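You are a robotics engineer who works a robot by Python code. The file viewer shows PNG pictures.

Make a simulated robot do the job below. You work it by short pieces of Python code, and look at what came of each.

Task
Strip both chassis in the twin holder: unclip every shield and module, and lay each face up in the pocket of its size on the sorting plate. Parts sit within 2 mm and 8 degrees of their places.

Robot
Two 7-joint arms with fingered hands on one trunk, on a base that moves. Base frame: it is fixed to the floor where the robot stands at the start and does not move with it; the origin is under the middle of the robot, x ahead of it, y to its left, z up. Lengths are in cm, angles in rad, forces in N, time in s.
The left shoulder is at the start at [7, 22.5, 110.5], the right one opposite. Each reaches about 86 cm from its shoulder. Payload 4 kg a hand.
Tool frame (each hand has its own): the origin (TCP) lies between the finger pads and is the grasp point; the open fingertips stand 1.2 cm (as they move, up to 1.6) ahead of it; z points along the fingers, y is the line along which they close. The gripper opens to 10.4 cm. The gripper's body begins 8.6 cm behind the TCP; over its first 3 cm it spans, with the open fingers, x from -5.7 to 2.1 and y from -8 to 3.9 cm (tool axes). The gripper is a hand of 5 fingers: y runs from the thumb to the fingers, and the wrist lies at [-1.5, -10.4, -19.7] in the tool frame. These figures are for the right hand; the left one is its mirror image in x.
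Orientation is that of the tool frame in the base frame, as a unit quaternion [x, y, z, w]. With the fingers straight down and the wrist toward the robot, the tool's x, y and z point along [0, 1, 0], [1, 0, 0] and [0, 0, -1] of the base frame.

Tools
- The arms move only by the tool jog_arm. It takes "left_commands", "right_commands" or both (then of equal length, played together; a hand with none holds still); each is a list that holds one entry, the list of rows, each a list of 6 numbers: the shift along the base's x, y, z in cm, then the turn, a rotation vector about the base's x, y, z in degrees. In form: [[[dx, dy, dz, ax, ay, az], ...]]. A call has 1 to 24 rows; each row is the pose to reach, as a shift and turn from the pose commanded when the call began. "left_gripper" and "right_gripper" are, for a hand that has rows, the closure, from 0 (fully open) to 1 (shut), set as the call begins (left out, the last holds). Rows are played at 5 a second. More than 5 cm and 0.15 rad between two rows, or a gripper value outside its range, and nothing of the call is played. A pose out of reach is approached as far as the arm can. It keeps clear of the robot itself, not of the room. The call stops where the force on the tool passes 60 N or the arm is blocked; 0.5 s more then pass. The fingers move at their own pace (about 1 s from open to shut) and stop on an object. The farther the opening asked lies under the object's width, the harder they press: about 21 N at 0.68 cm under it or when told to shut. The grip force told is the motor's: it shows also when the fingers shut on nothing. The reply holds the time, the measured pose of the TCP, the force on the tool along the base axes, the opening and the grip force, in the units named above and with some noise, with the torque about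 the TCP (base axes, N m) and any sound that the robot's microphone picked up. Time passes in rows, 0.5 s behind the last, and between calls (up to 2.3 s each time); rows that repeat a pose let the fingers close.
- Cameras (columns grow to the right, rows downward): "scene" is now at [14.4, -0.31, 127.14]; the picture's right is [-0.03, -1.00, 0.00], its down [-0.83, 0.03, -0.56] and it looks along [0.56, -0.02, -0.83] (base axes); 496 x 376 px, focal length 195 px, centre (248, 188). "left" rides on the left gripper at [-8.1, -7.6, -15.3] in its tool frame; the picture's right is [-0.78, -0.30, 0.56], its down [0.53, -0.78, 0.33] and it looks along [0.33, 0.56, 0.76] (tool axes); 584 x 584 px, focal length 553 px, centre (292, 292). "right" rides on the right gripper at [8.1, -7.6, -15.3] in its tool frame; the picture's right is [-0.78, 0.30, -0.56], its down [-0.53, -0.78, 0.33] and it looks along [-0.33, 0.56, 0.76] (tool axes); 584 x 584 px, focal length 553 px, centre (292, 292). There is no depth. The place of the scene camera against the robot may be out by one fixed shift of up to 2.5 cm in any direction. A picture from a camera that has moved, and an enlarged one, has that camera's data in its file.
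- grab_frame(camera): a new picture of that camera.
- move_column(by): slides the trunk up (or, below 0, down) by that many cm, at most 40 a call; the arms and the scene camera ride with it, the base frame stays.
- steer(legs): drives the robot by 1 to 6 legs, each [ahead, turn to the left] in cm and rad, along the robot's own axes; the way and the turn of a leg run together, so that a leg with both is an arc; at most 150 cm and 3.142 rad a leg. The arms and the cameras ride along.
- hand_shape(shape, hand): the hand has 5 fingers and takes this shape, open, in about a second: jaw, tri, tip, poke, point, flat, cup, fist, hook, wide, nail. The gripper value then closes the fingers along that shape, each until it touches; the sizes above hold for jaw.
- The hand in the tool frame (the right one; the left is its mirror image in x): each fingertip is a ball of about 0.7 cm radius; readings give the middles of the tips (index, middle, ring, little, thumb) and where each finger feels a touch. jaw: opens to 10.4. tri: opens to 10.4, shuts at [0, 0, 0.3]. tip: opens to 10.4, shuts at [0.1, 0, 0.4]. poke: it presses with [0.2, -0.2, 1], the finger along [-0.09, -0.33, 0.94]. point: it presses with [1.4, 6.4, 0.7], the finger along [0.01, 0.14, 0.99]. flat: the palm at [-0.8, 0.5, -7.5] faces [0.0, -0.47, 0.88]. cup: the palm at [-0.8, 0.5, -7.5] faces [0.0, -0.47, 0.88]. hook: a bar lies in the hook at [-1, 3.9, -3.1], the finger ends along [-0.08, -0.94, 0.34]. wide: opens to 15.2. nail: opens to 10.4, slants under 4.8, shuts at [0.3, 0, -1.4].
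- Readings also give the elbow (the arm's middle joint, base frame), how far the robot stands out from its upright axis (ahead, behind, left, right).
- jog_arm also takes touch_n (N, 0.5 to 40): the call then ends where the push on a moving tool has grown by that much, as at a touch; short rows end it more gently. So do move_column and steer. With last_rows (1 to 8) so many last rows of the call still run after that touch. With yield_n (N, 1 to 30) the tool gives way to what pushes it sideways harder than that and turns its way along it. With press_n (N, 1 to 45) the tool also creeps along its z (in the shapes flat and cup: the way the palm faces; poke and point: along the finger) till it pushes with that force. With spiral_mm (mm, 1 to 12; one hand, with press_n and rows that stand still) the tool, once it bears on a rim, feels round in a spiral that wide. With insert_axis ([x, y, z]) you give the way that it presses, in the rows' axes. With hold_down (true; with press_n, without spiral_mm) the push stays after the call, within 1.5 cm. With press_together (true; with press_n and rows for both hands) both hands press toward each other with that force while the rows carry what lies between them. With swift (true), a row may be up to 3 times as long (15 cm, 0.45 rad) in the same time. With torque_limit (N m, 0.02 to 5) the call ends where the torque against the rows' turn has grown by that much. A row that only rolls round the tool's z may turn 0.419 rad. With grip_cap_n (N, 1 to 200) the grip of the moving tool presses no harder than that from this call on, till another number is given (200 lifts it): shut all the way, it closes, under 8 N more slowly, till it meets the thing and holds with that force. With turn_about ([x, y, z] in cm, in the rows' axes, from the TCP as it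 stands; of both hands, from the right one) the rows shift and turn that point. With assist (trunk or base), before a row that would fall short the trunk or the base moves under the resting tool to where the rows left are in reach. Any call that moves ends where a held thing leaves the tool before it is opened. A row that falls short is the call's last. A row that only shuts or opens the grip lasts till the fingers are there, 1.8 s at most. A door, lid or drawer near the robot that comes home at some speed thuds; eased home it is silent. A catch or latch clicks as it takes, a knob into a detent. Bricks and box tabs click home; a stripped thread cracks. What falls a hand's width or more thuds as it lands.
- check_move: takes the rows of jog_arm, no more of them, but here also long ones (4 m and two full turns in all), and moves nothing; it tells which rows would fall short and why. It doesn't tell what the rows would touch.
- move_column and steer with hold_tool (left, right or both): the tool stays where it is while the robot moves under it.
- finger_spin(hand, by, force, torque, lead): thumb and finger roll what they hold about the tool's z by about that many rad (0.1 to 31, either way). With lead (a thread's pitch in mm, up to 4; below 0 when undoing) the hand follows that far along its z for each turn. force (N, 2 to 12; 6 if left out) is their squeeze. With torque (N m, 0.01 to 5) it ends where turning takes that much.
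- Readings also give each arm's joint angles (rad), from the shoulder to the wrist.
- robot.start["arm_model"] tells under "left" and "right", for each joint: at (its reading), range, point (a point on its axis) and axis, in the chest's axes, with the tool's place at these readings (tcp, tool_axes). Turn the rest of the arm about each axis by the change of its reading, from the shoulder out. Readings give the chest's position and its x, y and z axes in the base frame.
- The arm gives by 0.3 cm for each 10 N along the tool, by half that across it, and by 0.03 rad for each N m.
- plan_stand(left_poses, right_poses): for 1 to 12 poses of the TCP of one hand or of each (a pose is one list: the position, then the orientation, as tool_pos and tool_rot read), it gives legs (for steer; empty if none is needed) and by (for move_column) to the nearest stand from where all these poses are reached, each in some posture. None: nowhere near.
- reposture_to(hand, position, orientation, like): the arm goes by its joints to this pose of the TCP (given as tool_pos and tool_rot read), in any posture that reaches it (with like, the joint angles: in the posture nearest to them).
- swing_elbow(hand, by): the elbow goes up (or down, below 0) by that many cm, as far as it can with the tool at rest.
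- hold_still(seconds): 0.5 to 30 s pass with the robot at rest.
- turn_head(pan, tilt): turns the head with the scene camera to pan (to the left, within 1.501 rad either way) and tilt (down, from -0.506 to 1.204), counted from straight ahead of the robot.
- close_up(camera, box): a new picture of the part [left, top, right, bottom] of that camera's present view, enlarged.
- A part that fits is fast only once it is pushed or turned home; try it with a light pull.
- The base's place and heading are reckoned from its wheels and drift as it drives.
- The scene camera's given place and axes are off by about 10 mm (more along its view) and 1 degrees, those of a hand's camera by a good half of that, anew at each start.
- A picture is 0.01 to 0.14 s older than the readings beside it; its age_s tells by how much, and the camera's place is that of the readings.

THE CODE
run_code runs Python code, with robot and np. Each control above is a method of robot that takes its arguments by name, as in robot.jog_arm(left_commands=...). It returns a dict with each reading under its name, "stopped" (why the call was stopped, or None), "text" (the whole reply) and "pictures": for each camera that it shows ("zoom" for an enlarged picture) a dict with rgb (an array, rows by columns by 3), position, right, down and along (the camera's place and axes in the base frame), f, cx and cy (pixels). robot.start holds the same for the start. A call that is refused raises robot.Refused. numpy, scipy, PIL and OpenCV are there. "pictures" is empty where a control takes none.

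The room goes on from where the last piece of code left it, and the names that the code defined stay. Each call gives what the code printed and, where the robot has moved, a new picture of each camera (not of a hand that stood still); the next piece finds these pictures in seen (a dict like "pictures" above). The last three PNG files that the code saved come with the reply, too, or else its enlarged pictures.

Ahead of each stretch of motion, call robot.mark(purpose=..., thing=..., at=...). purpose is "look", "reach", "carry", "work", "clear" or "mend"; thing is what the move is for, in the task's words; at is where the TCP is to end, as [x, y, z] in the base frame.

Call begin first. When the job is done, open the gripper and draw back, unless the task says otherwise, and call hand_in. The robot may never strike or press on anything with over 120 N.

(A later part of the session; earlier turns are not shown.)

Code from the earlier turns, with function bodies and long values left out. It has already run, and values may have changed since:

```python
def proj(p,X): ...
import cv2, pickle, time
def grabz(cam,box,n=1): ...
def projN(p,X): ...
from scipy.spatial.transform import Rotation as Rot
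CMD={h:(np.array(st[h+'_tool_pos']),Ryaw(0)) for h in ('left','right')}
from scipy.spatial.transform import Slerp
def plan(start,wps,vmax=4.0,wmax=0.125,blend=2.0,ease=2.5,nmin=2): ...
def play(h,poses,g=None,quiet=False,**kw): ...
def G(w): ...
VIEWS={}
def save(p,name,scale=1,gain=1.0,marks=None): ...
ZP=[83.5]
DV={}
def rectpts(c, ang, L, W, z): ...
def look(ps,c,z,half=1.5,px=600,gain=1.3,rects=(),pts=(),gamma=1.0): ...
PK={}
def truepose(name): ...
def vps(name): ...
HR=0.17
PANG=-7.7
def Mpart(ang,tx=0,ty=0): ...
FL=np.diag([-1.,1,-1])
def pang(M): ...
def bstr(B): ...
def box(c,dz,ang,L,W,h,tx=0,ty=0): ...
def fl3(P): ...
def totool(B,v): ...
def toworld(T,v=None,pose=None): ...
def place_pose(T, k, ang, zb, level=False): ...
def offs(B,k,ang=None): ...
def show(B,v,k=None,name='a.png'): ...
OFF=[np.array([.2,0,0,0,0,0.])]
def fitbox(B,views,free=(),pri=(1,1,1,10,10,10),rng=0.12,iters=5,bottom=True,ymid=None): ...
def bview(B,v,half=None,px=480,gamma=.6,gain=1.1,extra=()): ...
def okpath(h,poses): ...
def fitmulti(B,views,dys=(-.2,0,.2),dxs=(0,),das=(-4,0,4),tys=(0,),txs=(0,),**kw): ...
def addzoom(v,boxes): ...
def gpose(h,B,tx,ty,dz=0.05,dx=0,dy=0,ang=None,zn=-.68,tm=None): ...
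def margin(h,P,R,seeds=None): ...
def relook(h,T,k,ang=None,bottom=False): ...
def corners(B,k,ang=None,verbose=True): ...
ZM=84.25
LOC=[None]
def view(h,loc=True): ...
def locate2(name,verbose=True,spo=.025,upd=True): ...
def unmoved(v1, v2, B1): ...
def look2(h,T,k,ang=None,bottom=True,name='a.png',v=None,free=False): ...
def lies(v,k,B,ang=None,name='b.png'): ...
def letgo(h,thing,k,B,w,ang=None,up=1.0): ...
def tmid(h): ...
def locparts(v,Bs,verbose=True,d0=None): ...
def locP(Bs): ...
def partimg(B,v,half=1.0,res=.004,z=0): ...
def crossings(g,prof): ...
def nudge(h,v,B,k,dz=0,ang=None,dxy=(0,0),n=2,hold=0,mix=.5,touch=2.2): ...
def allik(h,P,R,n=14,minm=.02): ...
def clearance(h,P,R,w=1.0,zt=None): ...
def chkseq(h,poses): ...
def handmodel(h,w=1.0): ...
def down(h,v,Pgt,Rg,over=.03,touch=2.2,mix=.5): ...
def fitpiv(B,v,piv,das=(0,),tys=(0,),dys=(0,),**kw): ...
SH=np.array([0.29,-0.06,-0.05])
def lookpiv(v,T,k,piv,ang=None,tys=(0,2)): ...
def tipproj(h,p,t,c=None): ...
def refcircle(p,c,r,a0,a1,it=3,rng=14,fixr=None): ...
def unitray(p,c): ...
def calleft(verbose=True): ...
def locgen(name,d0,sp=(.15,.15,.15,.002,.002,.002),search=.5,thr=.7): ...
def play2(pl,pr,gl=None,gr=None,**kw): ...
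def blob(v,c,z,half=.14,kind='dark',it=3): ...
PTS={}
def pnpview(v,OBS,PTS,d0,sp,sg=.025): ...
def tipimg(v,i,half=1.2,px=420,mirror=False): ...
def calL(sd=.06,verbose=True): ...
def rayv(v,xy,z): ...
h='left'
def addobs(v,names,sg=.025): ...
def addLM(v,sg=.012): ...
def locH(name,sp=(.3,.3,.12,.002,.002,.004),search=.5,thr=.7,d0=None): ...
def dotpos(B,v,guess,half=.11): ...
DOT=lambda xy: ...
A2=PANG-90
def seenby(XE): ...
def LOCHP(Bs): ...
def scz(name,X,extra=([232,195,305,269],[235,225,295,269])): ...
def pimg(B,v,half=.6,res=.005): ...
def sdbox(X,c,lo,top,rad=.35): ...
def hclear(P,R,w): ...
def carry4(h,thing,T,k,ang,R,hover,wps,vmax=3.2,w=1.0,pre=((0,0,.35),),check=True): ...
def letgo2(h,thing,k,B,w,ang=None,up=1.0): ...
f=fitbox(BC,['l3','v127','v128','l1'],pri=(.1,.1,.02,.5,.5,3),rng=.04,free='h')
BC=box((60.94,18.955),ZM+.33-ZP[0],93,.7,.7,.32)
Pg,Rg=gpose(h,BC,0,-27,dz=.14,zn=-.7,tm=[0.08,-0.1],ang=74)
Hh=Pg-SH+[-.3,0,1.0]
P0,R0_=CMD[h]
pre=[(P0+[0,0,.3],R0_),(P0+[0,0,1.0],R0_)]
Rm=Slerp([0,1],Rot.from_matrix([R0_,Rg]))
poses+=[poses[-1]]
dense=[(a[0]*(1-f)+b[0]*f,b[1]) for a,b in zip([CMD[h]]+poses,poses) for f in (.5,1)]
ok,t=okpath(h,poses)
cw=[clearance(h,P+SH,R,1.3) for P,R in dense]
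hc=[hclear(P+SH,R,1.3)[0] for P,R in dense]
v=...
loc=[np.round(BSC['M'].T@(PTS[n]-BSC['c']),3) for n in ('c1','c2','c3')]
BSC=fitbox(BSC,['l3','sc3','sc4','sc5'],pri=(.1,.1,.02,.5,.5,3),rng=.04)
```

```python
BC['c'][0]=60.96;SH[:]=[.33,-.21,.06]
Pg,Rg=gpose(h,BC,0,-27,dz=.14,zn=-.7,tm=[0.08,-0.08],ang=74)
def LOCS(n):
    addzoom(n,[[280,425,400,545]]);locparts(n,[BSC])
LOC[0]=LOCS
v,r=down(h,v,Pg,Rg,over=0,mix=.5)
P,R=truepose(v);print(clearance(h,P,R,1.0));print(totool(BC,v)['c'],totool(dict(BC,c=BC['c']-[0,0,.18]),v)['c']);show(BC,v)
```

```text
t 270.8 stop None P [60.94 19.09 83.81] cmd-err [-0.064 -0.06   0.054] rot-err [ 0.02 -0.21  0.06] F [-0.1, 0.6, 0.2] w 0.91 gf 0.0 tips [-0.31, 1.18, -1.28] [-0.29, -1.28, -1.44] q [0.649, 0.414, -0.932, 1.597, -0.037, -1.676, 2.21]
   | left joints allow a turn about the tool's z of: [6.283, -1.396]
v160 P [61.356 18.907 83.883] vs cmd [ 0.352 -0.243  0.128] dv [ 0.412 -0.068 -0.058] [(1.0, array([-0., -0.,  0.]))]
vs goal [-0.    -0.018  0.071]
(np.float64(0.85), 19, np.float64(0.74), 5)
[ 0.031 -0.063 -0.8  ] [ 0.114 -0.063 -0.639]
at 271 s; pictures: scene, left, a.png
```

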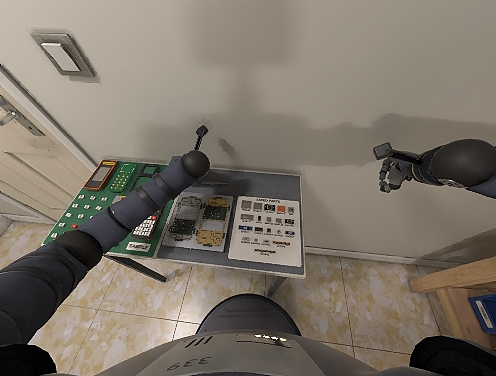

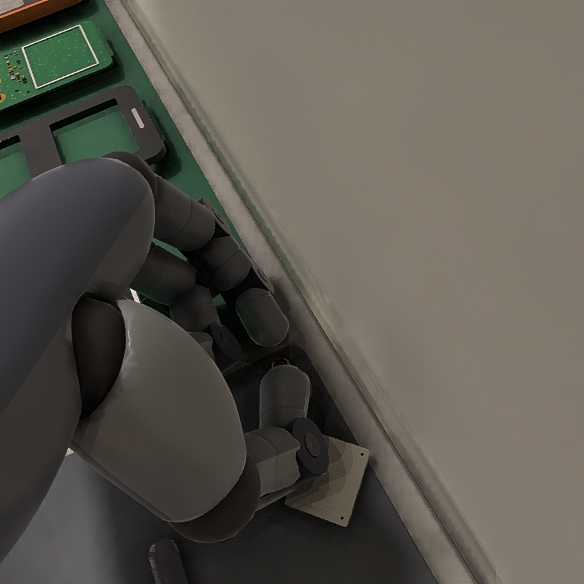

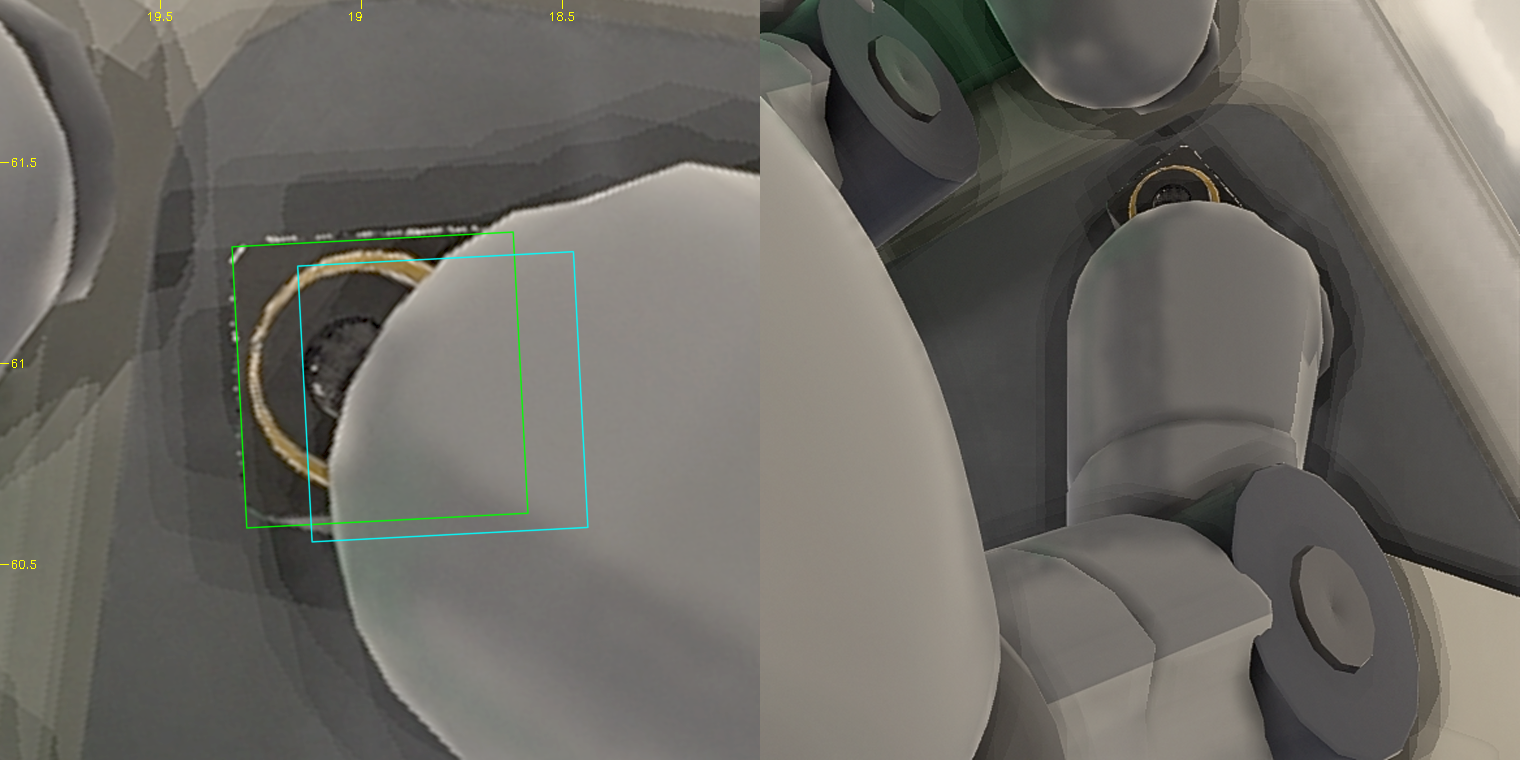

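```python
P,R=CMD[h];Pn=P-[0,0,.06];play(h,[(Pn,R)]*5,g=1.0,grip_cap_n=5)
v=view(h);P,R=truepose(v);print(totool(BC,v)['c']);show(BC,v)
a=grabz('left',[255,330,315,390],3)['rgb'];save(cv2.resize(a,(900,900),interpolation=cv2.INTER_CUBIC),'b.png',gain=1.8)
```

```text
t 272.6 stop None P [60.95 19.07 83.8 ] cmd-err [-0.054 -0.08   0.104] rot-err [ 0.02 -0.21  0.06] F [0.0, -0.8, -0.3] w 0.15 gf 5.3 tips [-0.38, 0.7, -1.33] [-0.29, -1.08, -1.51] q [0.649, 0.414, -0.934, 1.595, -0.037, -1.676, 2.21]
   | left_mean force: [0.1, 0.04, 0.1]
   | left_touch: [[0.02, 0.12, -0.77], -, -, -, [0.07, -0.55, -0.83]]
   | right_mean force: [-0.01, 0.39, -0.01]
   | left joints allow a turn about the tool's z of: [6.283, -1.396]
v161 P [61.364 18.896 83.842] vs cmd [ 0.36  -0.254  0.147] dv [ 0.408 -0.068 -0.089] [(1.0, array([-0.,  0.,  0.]))]
[ 0.022 -0.055 -0.841]
at 273 s; pictures: scene, left, a.png, b.png
```

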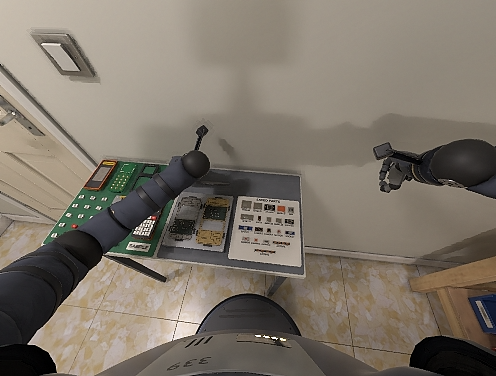

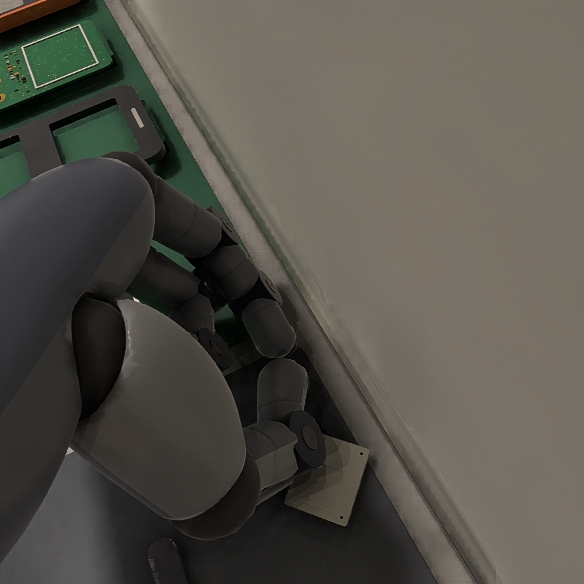

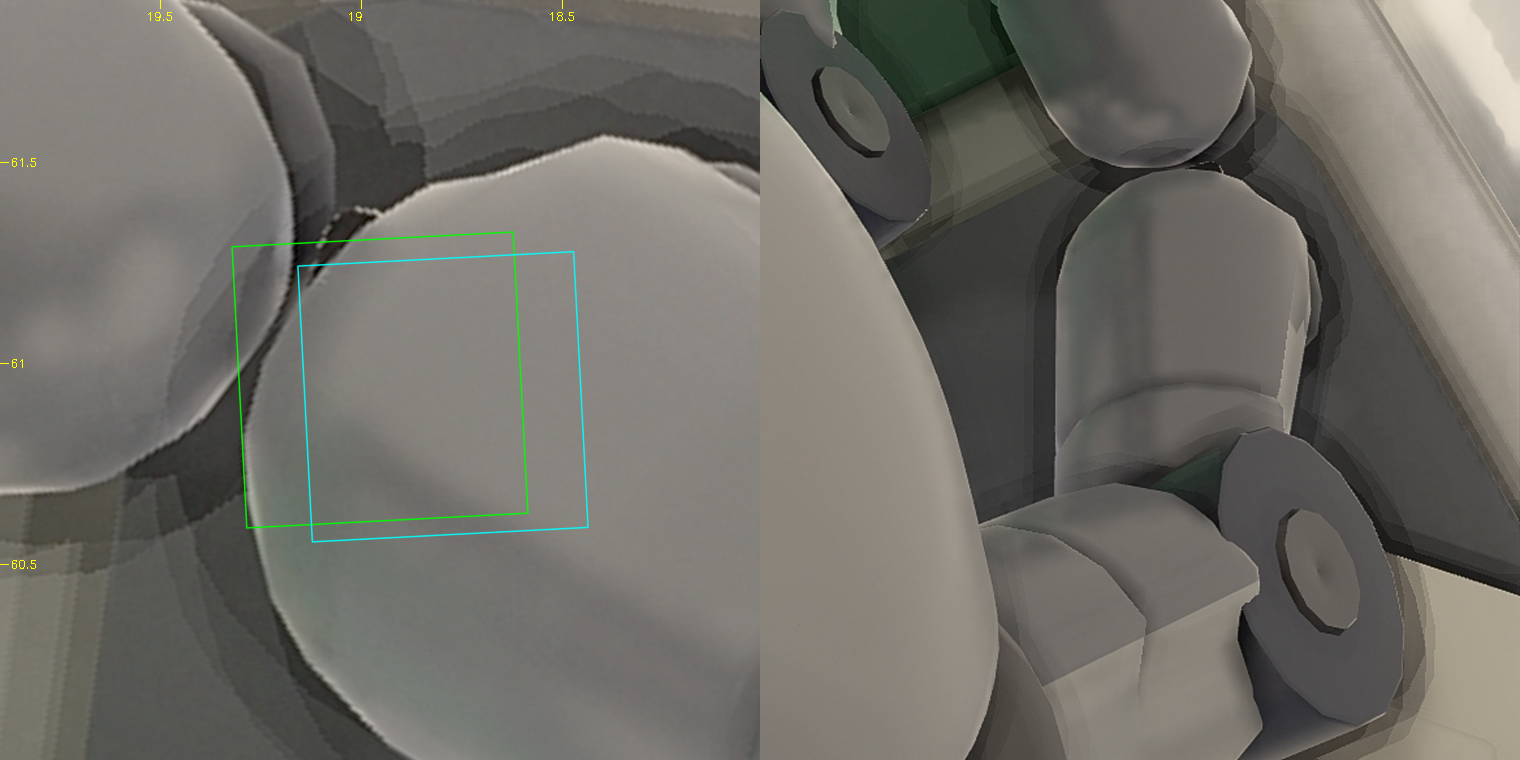

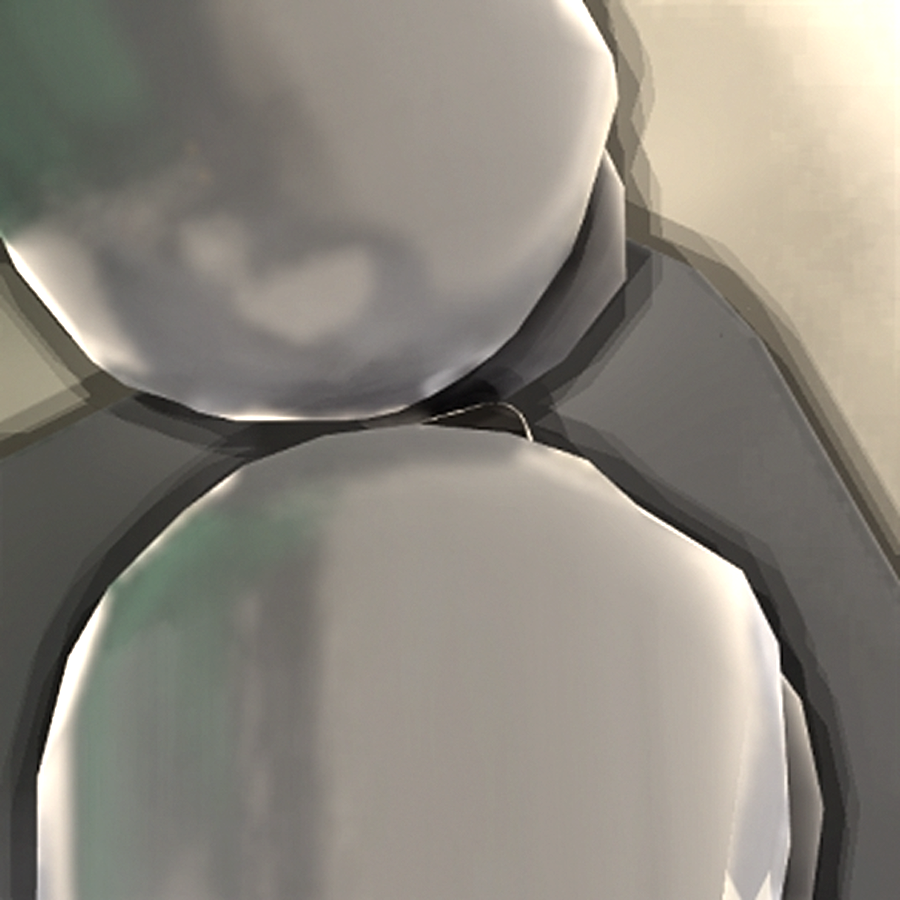

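```python
addzoom(v,[[270,340,310,380]]);p=vps(v)[-1];im=p['rgb']
save(cv2.resize(im,(1168,1168),interpolation=cv2.INTER_CUBIC),'b.png',gain=2.2)
P,R=truepose(v);im2=cv2.resize(np.clip(im*2.2,0,255).astype(np.uint8),(1168,1168),interpolation=cv2.INTER_CUBIC)
for ty,col in ((0,(0,255,0)),(-12,(255,255,0)),(-24,(255,0,0))):
    Bq=box((60.958,18.81),BC['c'][2]-ZP[0],74,.7,.7,.32,ty=ty);X=Bq['c']+np.array([[-.35,.35,0],[.35,.35,0],[.35,-.35,0]])@Bq['M'].T
    uv=projN(p,X[None])[0]*2;uv=uv-uv[1]+np.array([860,250]);cv2.polylines(im2,[uv.astype(np.int32)],False,col,1,cv2.LINE_AA)
save(im2,'b.png')
```

```text
at 273 s; pictures: b.png
```

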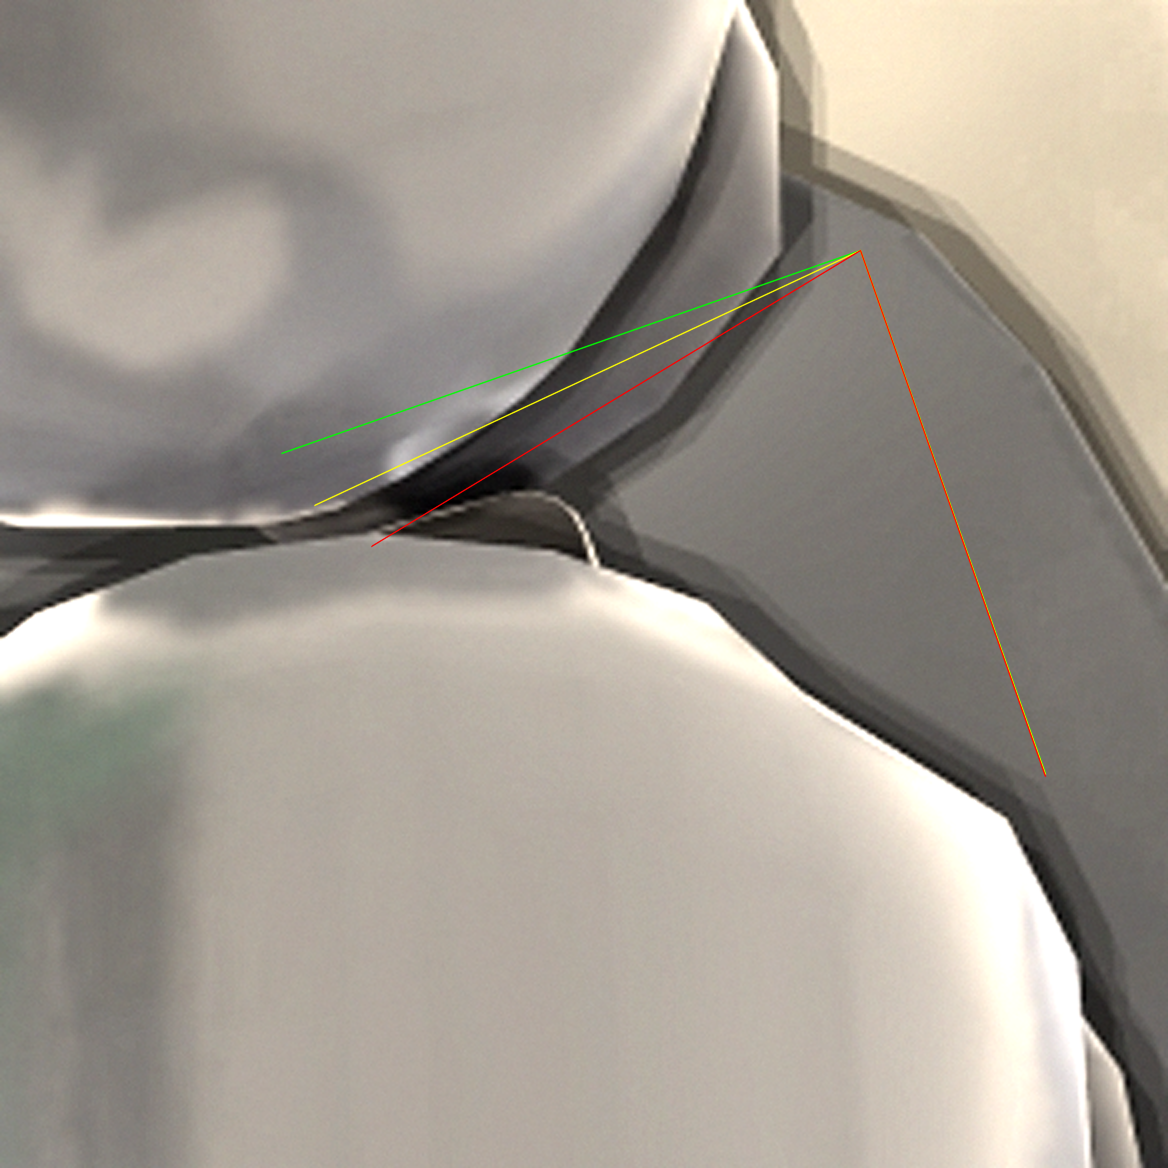

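```python
Bq=box((60.958,18.81),BC['c'][2]-ZP[0],72.5,.7,.7,.32);T=totool(Bq,v);print(T['c'])
SHp=np.array([.23,-.13,.09])
Pt,Rt=place_pose(dict(T,Rlean=Mpart(A2,0,-25.5)@FL),'camS',A2,ZP[0]+HR+.5);Pt=Pt-SHp
P0,R0_=CMD[h];pre=[(P0+[-.05,0,.35],R0_),(P0+[-.35,0,1.0],R0_)]
def turnpath(P0,wps,y0,y1,l0,l1,n,ramp=(.3,.75),blend=3):
    X=np.array([P0]+wps,float);path=[X[0]]
    for i in range(1,len(X)-1):
        a=X[i-1]-X[i];b=X[i+1]-X[i];A=X[i]+a*min(blend/np.linalg.norm(a),.5);B_=X[i]+b*min(blend/np.linalg.norm(b),.5)
        path+=[(1-t)**2*A+2*t*(1-t)*X[i]+t*t*B_ for t in np.linspace(0,1,12)]
    path=np.array(path+[X[-1]]);s=np.r_[0,np.cumsum(np.linalg.norm(np.diff(path,axis=0),axis=1)+1e-9)]
    wr=np.r_[ramp,np.ones(n-2*len(ramp)),ramp[::-1]];fr=np.cumsum(wr)/wr.sum()
    k=np.arange(n)+.5;wp=np.minimum(1,np.minimum((k+.8)/2.5,(n-k)/3.5));fp=np.cumsum(wp)/wp.sum()
    return [(np.array([np.interp(a*s[-1],s,path[:,j]) for j in range(3)]),Mpart(y0+(y1-y0)*b,0,l0+(l1-l0)*b)@FL) for a,b in zip(fp,fr)]
y1=pang(Rt@FL);print(y1)
poses=pre+turnpath(pre[-1][0],[np.r_[P0[:2]+[-3,-1],ZP[0]+2.4],np.r_[Pt[:2]+[1.0,1.2],ZP[0]+2.3],Pt],74,y1,-27,-25.5,22)
dense=[(a[0]*(1-f)+b[0]*f,b[1]) for a,b in zip([CMD[h]]+poses,poses) for f in (.5,1)]
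print(max(np.linalg.norm(Rot.from_matrix(b[1]@a[1].T).as_rotvec()) for a,b in zip(poses,poses[1:])))
ok,t=okpath(h,poses);cw=[clearance(h,P+SH,R,.3) for P,R in dense];hc=[hclear(P+SH,R,.3)[0] for P,R in dense]
print(len(poses),ok,t,'\nwall',[float(c[0]) for c in cw],'\nmat',[float(c[2]) for c in cw],'\nholder',hc)
```

```text
[-0.012 -0.195 -0.824]
-96.1934697406132
0.14778863524994715
24 True every row is in reach 
wall [0.83, 0.85, 1.0, 1.15, 1.83, 2.16, 2.7, 3.3, 3.67, 4.34, 4.39, 5.04, 5.04, 5.66, 5.68, 6.31, 6.37, 7.0, 7.11, 7.74, 7.92, 8.54, 8.8, 9.42, 9.76, 10.38, 10.81, 11.43, 11.58, 12.21, 12.09, 12.71, 12.51, 13.13, 13.06, 13.69, 13.77, 14.4, 14.64, 15.26, 14.24, 14.83, 13.29, 13.59, 12.45, 12.58, 12.14, 12.19] 
mat [0.8, 0.98, 1.3, 1.63, 1.95, 2.27, 2.8, 3.33, 3.62, 3.92, 3.99, 4.06, 4.06, 4.06, 4.06, 4.06, 4.06, 4.06, 4.06, 4.06, 4.06, 4.06, 4.06, 4.06, 4.06, 4.06, 4.06, 4.06, 4.06, 4.06, 4.06, 4.06, 4.06, 4.06, 4.06, 4.06, 4.06, 4.06, 4.04, 4.02, 3.83, 3.64, 3.22, 2.79, 2.47, 2.14, 2.03, 1.92] 
holder [4.41, 4.43, 4.38, 4.36, 4.23, 4.1, 4.06, 4.01, 4.02, 3.94, 3.91, 3.63, 3.55, 3.26, 3.0, 2.63, 2.28, 2.11, 2.06, 1.94, 1.88, 1.8, 1.79, 1.79, 1.73, 1.69, 1.67, 1.62, 1.61, 1.61, 1.61, 1.68, 1.77, 1.88, 1.94, 2.05, 2.14, 2.39, 2.66, 3.1, 3.43, 3.89, 4.06, 4.28, 4.4, 4.44, 4.46, 4.42]
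at 273 s; pictures: scene
```

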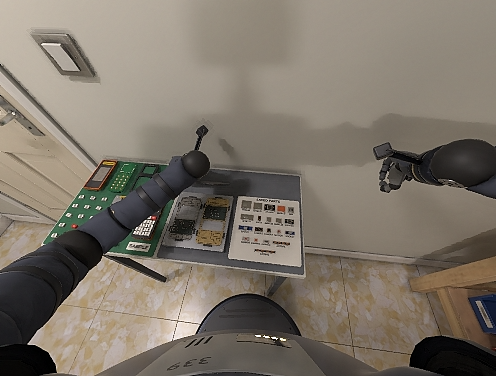

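```python
robot.mark(purpose='carry',thing='small camera module',at=fl3(Pt-[0,0,.5]))
vG=v;r=play(h,poses);SH[:]=SHp
LOC[0]=lambda n:locate2(n,upd=False)
v=view(h);addzoom(v,[[270,340,310,380]]);B=toworld(T,v);print(bstr(B));offs(B,'camS',A2)
s=scz('sc9',B['c']);save(np.hstack([bview(B,s,half=1.2,px=620),cv2.resize(VIEWS[s]['ps'][0]['rgb'],(818,620),interpolation=cv2.INTER_CUBIC)[:,100:720],np.clip(cv2.resize(VIEWS[v]['ps'][-1]['rgb'],(620,620))*1.6,0,255).astype(np.uint8)]),'a.png')
```

```text
t 277.8 stop None P [33.1  -3.68 84.75] cmd-err [-0.028 -0.075 -0.121] rot-err [0.04 0.18 0.08] F [0.3, 0.3, -0.2] w 0.15 gf 4.7 tips [-0.38, 0.7, -1.33] [-0.29, -1.08, -1.51] q [1.0, 0.431, -1.48, 1.695, 1.726, -1.077, -0.469]
   | left_touch: [[0.06, 0.22, -0.81], -, -, -, [0.11, -0.55, -0.79]]
   | left joints allow a turn about the tool's z of: [2.618, -3.316]
v162 n 11 0 med 0.0012 P [33.384 -3.748 84.878] yaw -96.03 vs cmd [ 0.256 -0.143  0.006] [0.08 0.15 0.16] dv [ 0.426 -0.098 -0.074] po [ 0.265 -0.077]
c [33.748 -3.592 85.625] (top-plate 0.905) ang -97.54 tilt [-0.1  1.6] L 0.700 W 0.700 h 0.320 q 0.00 n 0 sdz 0.000
   off pocket [ 0.026 -0.013] turn 0.16 bottom over rim 0.416
sc9 25 6 med 0.004 [ 0.184 -0.085 -0.06 ] [ 0.003 -0.102  0.007]
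at 278 s; pictures: scene, left, a.png
```

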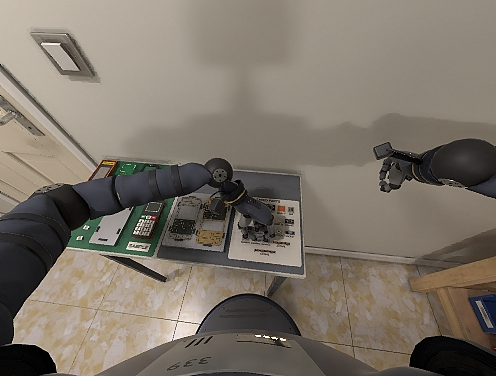

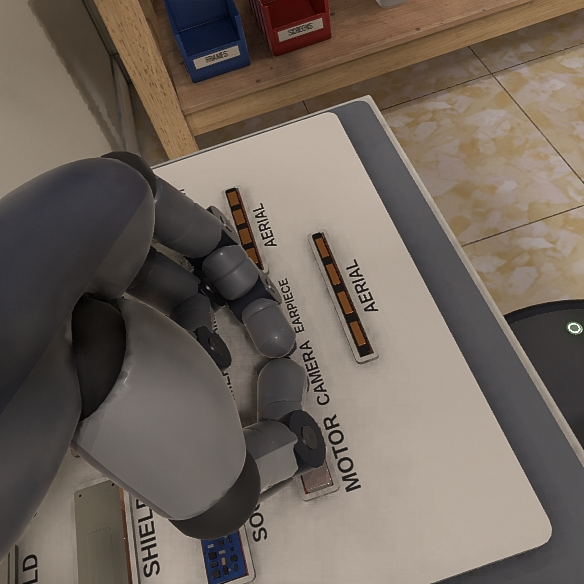

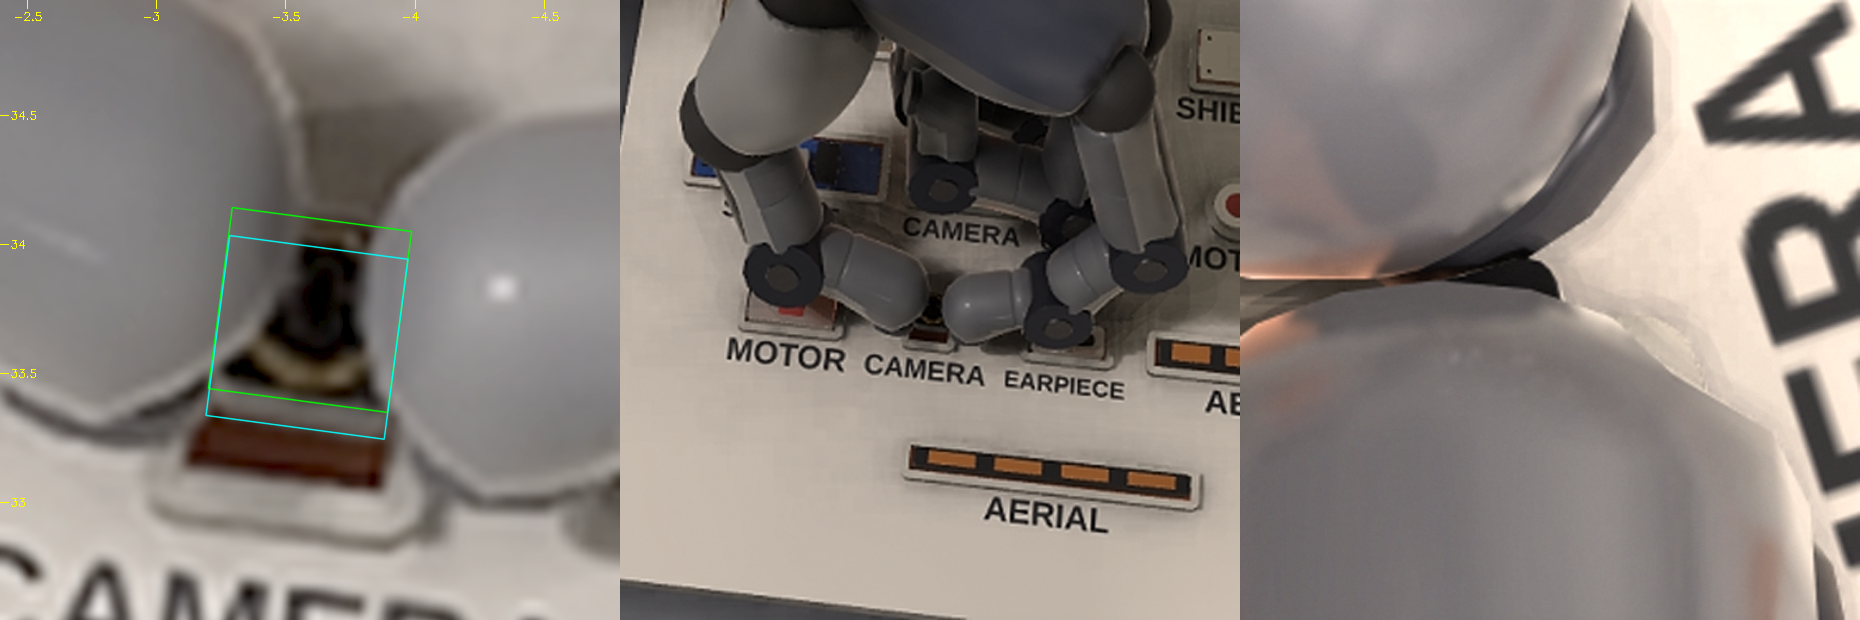

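```python
def scpart(B,s,half=.7,px=700,gain=1.0):
    g,I=pimg(B,s,half,2*half/px);I=(255*(I/255.)**.6*gain).clip(0,255).astype(np.uint8).copy();k=px/(2*half)
    f=lambda x,y:(int((x+half)*k*16),int((half-y)*k*16))
    cv2.polylines(I,[np.array([f(-.35,-.35),f(.35,-.35),f(.35,.35),f(-.35,.35)])],True,(0,255,0),1,cv2.LINE_AA,4);cv2.circle(I,f(0,0),int(.272*k*16),(0,255,255),1,cv2.LINE_AA,4)
    o=vps(s)[0]['position'];ol=B['M'].T@(o-B['c']);Xb=np.array([[.35,.35,-B['h']],[.35,-.35,-B['h']]]);Xb=ol+(Xb-ol)*(ol[2]/(ol[2]-Xb[:,2]))[:,None]
    cv2.line(I,f(*Xb[0,:2]),f(*Xb[1,:2]),(255,0,255),1,cv2.LINE_AA,4);return np.rot90(I,-1).copy()
VIEWS[s]['ps'][0]=grabz('scene',[240,222,280,252],8)
print(proj(vps(s)[0],B['c']));save(scpart(B,s,px=1000),'a.png')
```

```text
[200.694 212.674]
at 278 s; pictures: a.png
```

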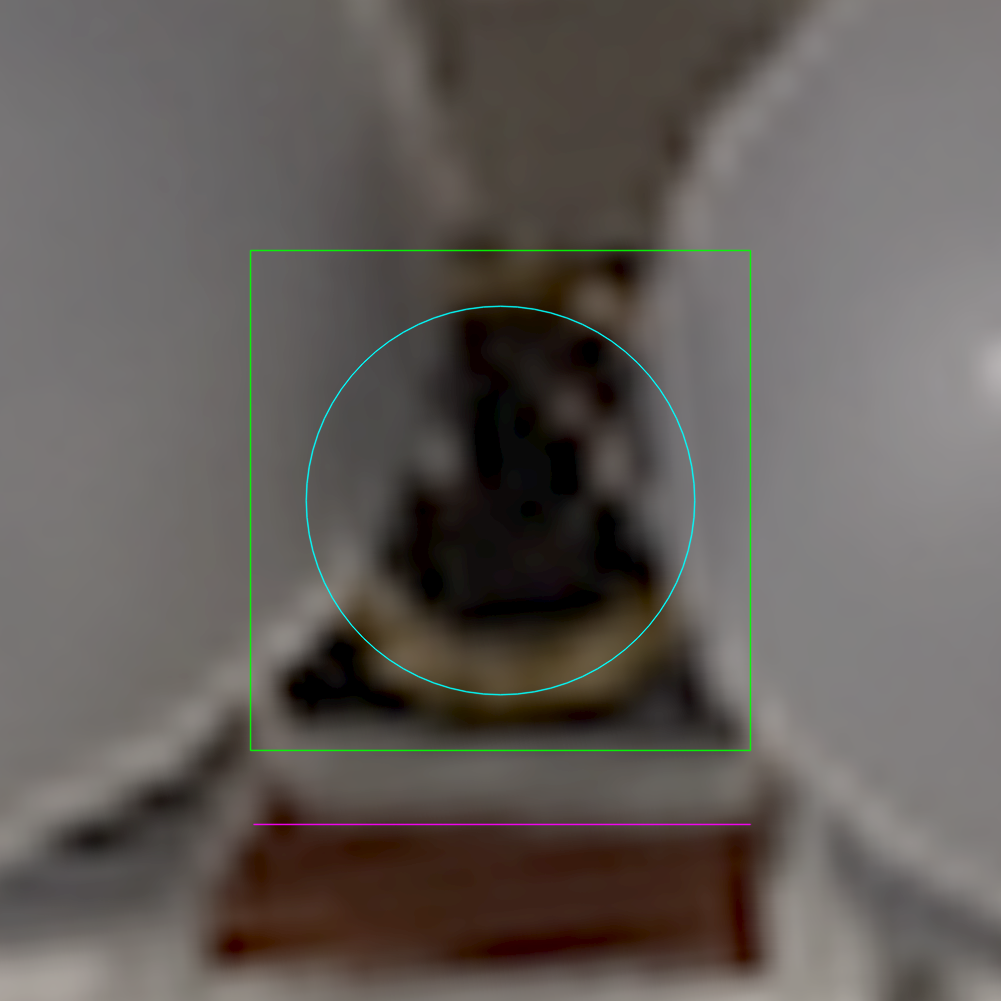

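```python
B=box((33.775,-3.612),85.585-ZP[0],-97.6,.7,.7,.32,ty=-2);T=totool(B,v);print(T['c'])
SH[:]=[.235,-.14,.06]
nudge(h,v,B,'camS',dz=-.31,ang=A2,n=3,hold=1,mix=.4)
v=view(h);B=toworld(T,v);print(bstr(B));offs(B,'camS',A2);corners(B,'camS',A2)
s=scz('sc10',B['c']);VIEWS[s]['ps'][0]=grabz('scene',[240,222,280,252],8)
save(np.hstack([scpart(B,s,px=800),cv2.resize(VIEWS[v]['ps'][2]['rgb'],(801,801))]),'a.png')
```

```text
[ 0.031 -0.177 -0.8  ]
   off pocket [ 0.033 -0.032] turn 0.10 bottom over rim 0.375
t 278.8 stop None P [32.97 -3.4  84.56] cmd-err [-0.138  0.175 -0.001] rot-err [0.04 0.18 0.08] F [-0.6, 0.5, 0.8] w 0.15 gf 4.9 tips [-0.38, 0.7, -1.33] [-0.29, -1.08, -1.51] q [0.997, 0.435, -1.482, 1.695, 1.723, -1.075, -0.475]
   | left_touch: [[0.02, 0.17, -0.75], -, -, -, [0.13, -0.53, -0.81]]
   | left joints allow a turn about the tool's z of: [2.618, -3.316]
v163 n 10 0 med 0.0010 P [33.326 -3.627 84.616] yaw -96.05 vs cmd [ 0.218 -0.052  0.055] [0.13 0.07 0.14] dv [ 0.257 -0.172  0.04 ] po [ 0.265 -0.077]
c [33.716 -3.492 85.324] (top-plate 0.604) ang -97.62 tilt [-0.1 -1.9] L 0.700 W 0.700 h 0.320 q 0.00 n 0 sdz 0.000
   off pocket [-0.026  0.089] turn 0.08 bottom over rim 0.114
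   corners (-1+1) 0.077 0.125 z0.102 | (-1-1) 0.078 -0.045 z0.103 | (+1+1) 0.003 0.124 z0.126 | (+1-1) 0.002 -0.044 z0.127 worst -0.045
sc10 25 6 med 0.003 [ 0.195 -0.083 -0.071] [ 0.003 -0.103  0.006]
at 279 s; pictures: scene, a.png
```

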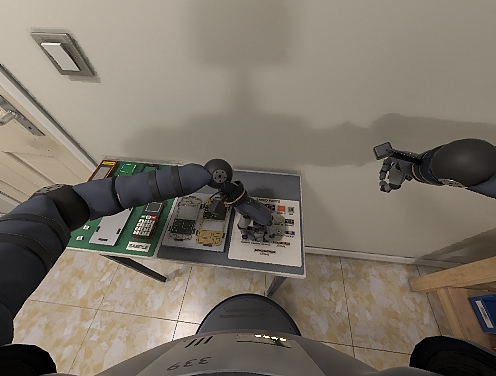

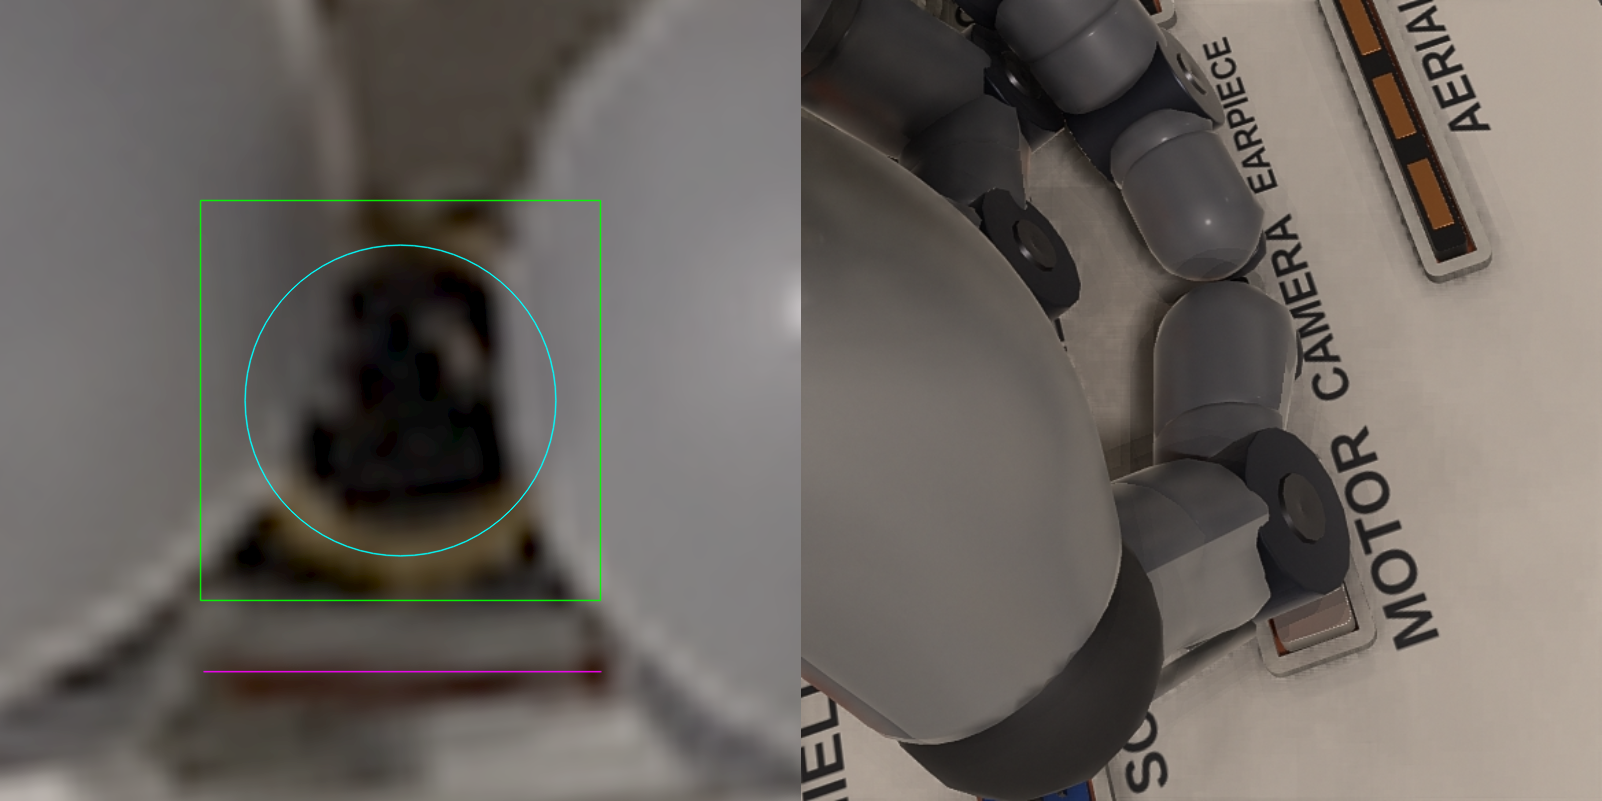

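```python
SH[:]=[.235,-.12,.06]
nudge(h,v,B,'camS',dz=-.21,ang=A2,n=4,hold=1,mix=.35,dxy=(-.01,0))
def camlook(name):
    global v,B,s
    v=view(h);B=toworld(T,v);print(bstr(B));offs(B,'camS',A2);corners(B,'camS',A2)
    s=scz(name,B['c']);VIEWS[s]['ps'][0]=grabz('scene',[240,222,280,252],8);a=grabz('left',[260,335,320,395],2)['rgb']
    save(np.hstack([scpart(B,s,px=800),np.clip(cv2.resize(a,(801,801))*1.4,0,255).astype(np.uint8)]),'a.png')
camlook('sc11')
```

```text
off pocket [-0.026  0.089] turn 0.08 bottom over rim 0.114
t 280.0 stop None P [33.   -3.71 84.31] cmd-err [-0.113 -0.09  -0.041] rot-err [0.04 0.18 0.08] F [1.0, 0.4, -0.1] w 0.15 gf 4.8 tips [-0.38, 0.7, -1.33] [-0.29, -1.08, -1.51] q [0.993, 0.429, -1.484, 1.689, 1.721, -1.073, -0.475]
   | left_touch: [[0.05, 0.18, -0.86], -, -, -, [0.06, -0.45, -0.83]]
   | left joints allow a turn about the tool's z of: [2.618, -3.316]
v164 n 12 0 med 0.0017 P [33.302 -3.753 84.437] yaw -96.07 vs cmd [ 0.19  -0.133  0.086] [0.13 0.12 0.13] dv [ 0.421 -0.017  0.152] po [ 0.265 -0.077]
c [33.693 -3.617 85.145] (top-plate 0.425) ang -97.63 tilt [-0. -2.] L 0.700 W 0.700 h 0.320 q 0.00 n 0 sdz 0.000
   off pocket [-0.049 -0.037] turn 0.07 bottom over rim -0.065
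   corners (-1+1) 0.083 -0.003 z-0.077 | (-1-1) 0.084 0.083 z-0.077 | (+1+1) -0.003 -0.003 z-0.053 | (+1-1) -0.004 0.083 z-0.053 worst -0.004
sc11 24 4 med 0.003 [ 0.188 -0.083 -0.061] [ 0.007 -0.104  0.006]
at 280 s; pictures: scene, a.png
```

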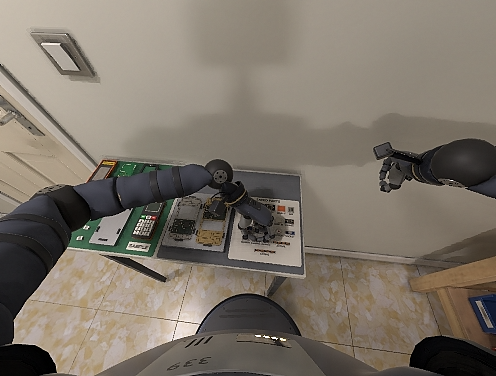

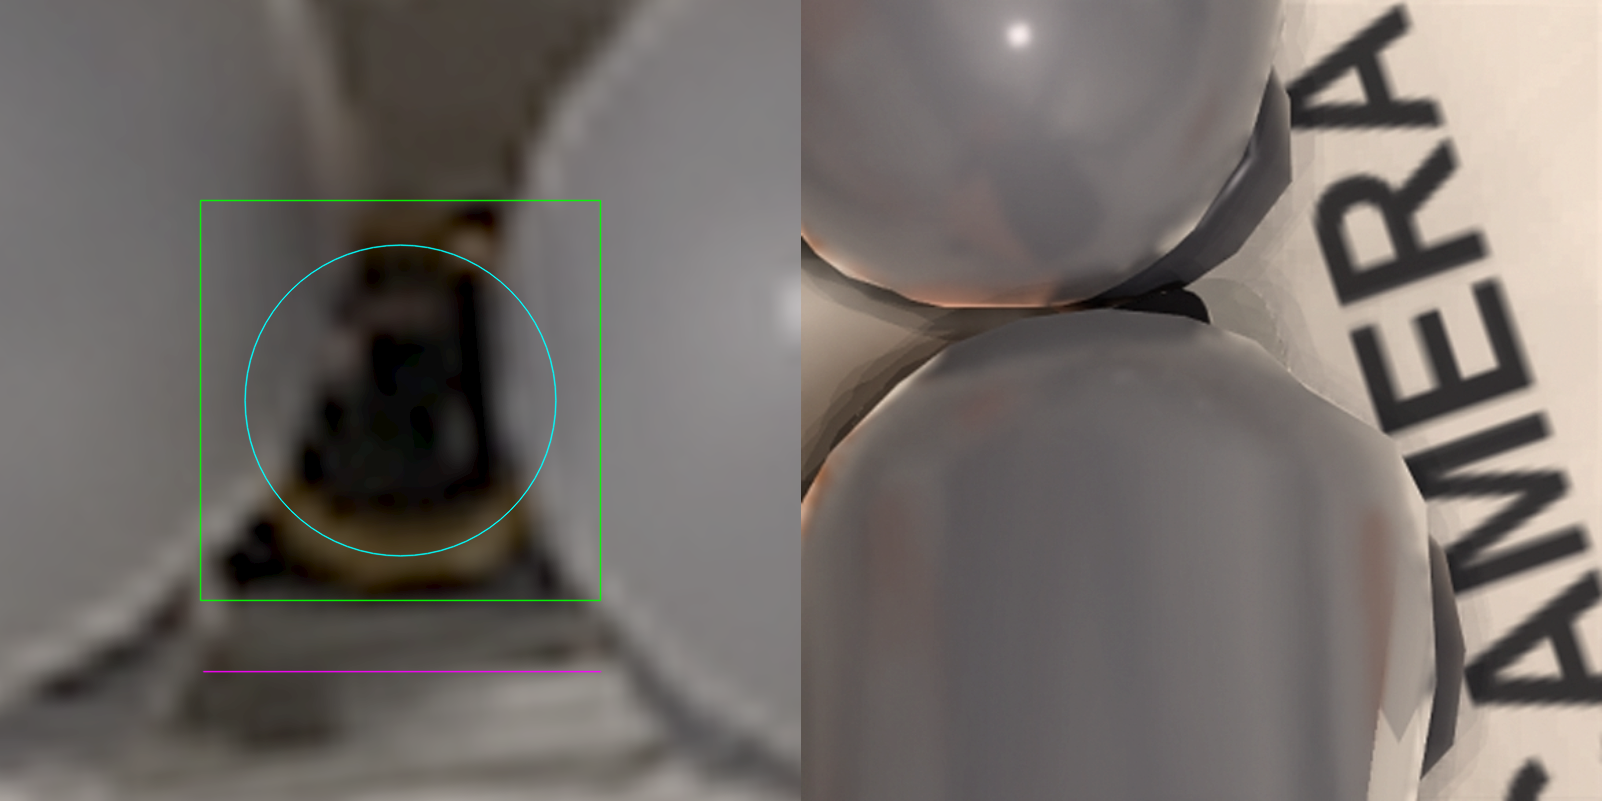

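```python
def crop(v,c=(352,128),r=45):return cv2.resize(VIEWS[v]['ps'][1]['rgb'][c[1]-r:c[1]+r,c[0]-r:c[0]+r],(600,600),interpolation=cv2.INTER_CUBIC)
ims=[crop(k).copy() for k in ('v162','v163','v164')]
for I in ims:
    for q in range(50,600,100):cv2.line(I,(q,0),(q,599),(0,160,0),1);cv2.line(I,(0,q),(599,q),(0,160,0),1)
save(np.hstack(ims),'a.png',gain=1.6)
save(np.hstack([look(vps(k)[:1],PK['camS'][0]-[.1,0],ZP[0]+HR,.8,600,gamma=.7,rects=[rectpts(PK['camS'][0],PANG,.78,.78,0)]) for k in ('sc9','sc10','sc11')]),'b.png')
```

```text
at 280 s; pictures: a.png, b.png
```

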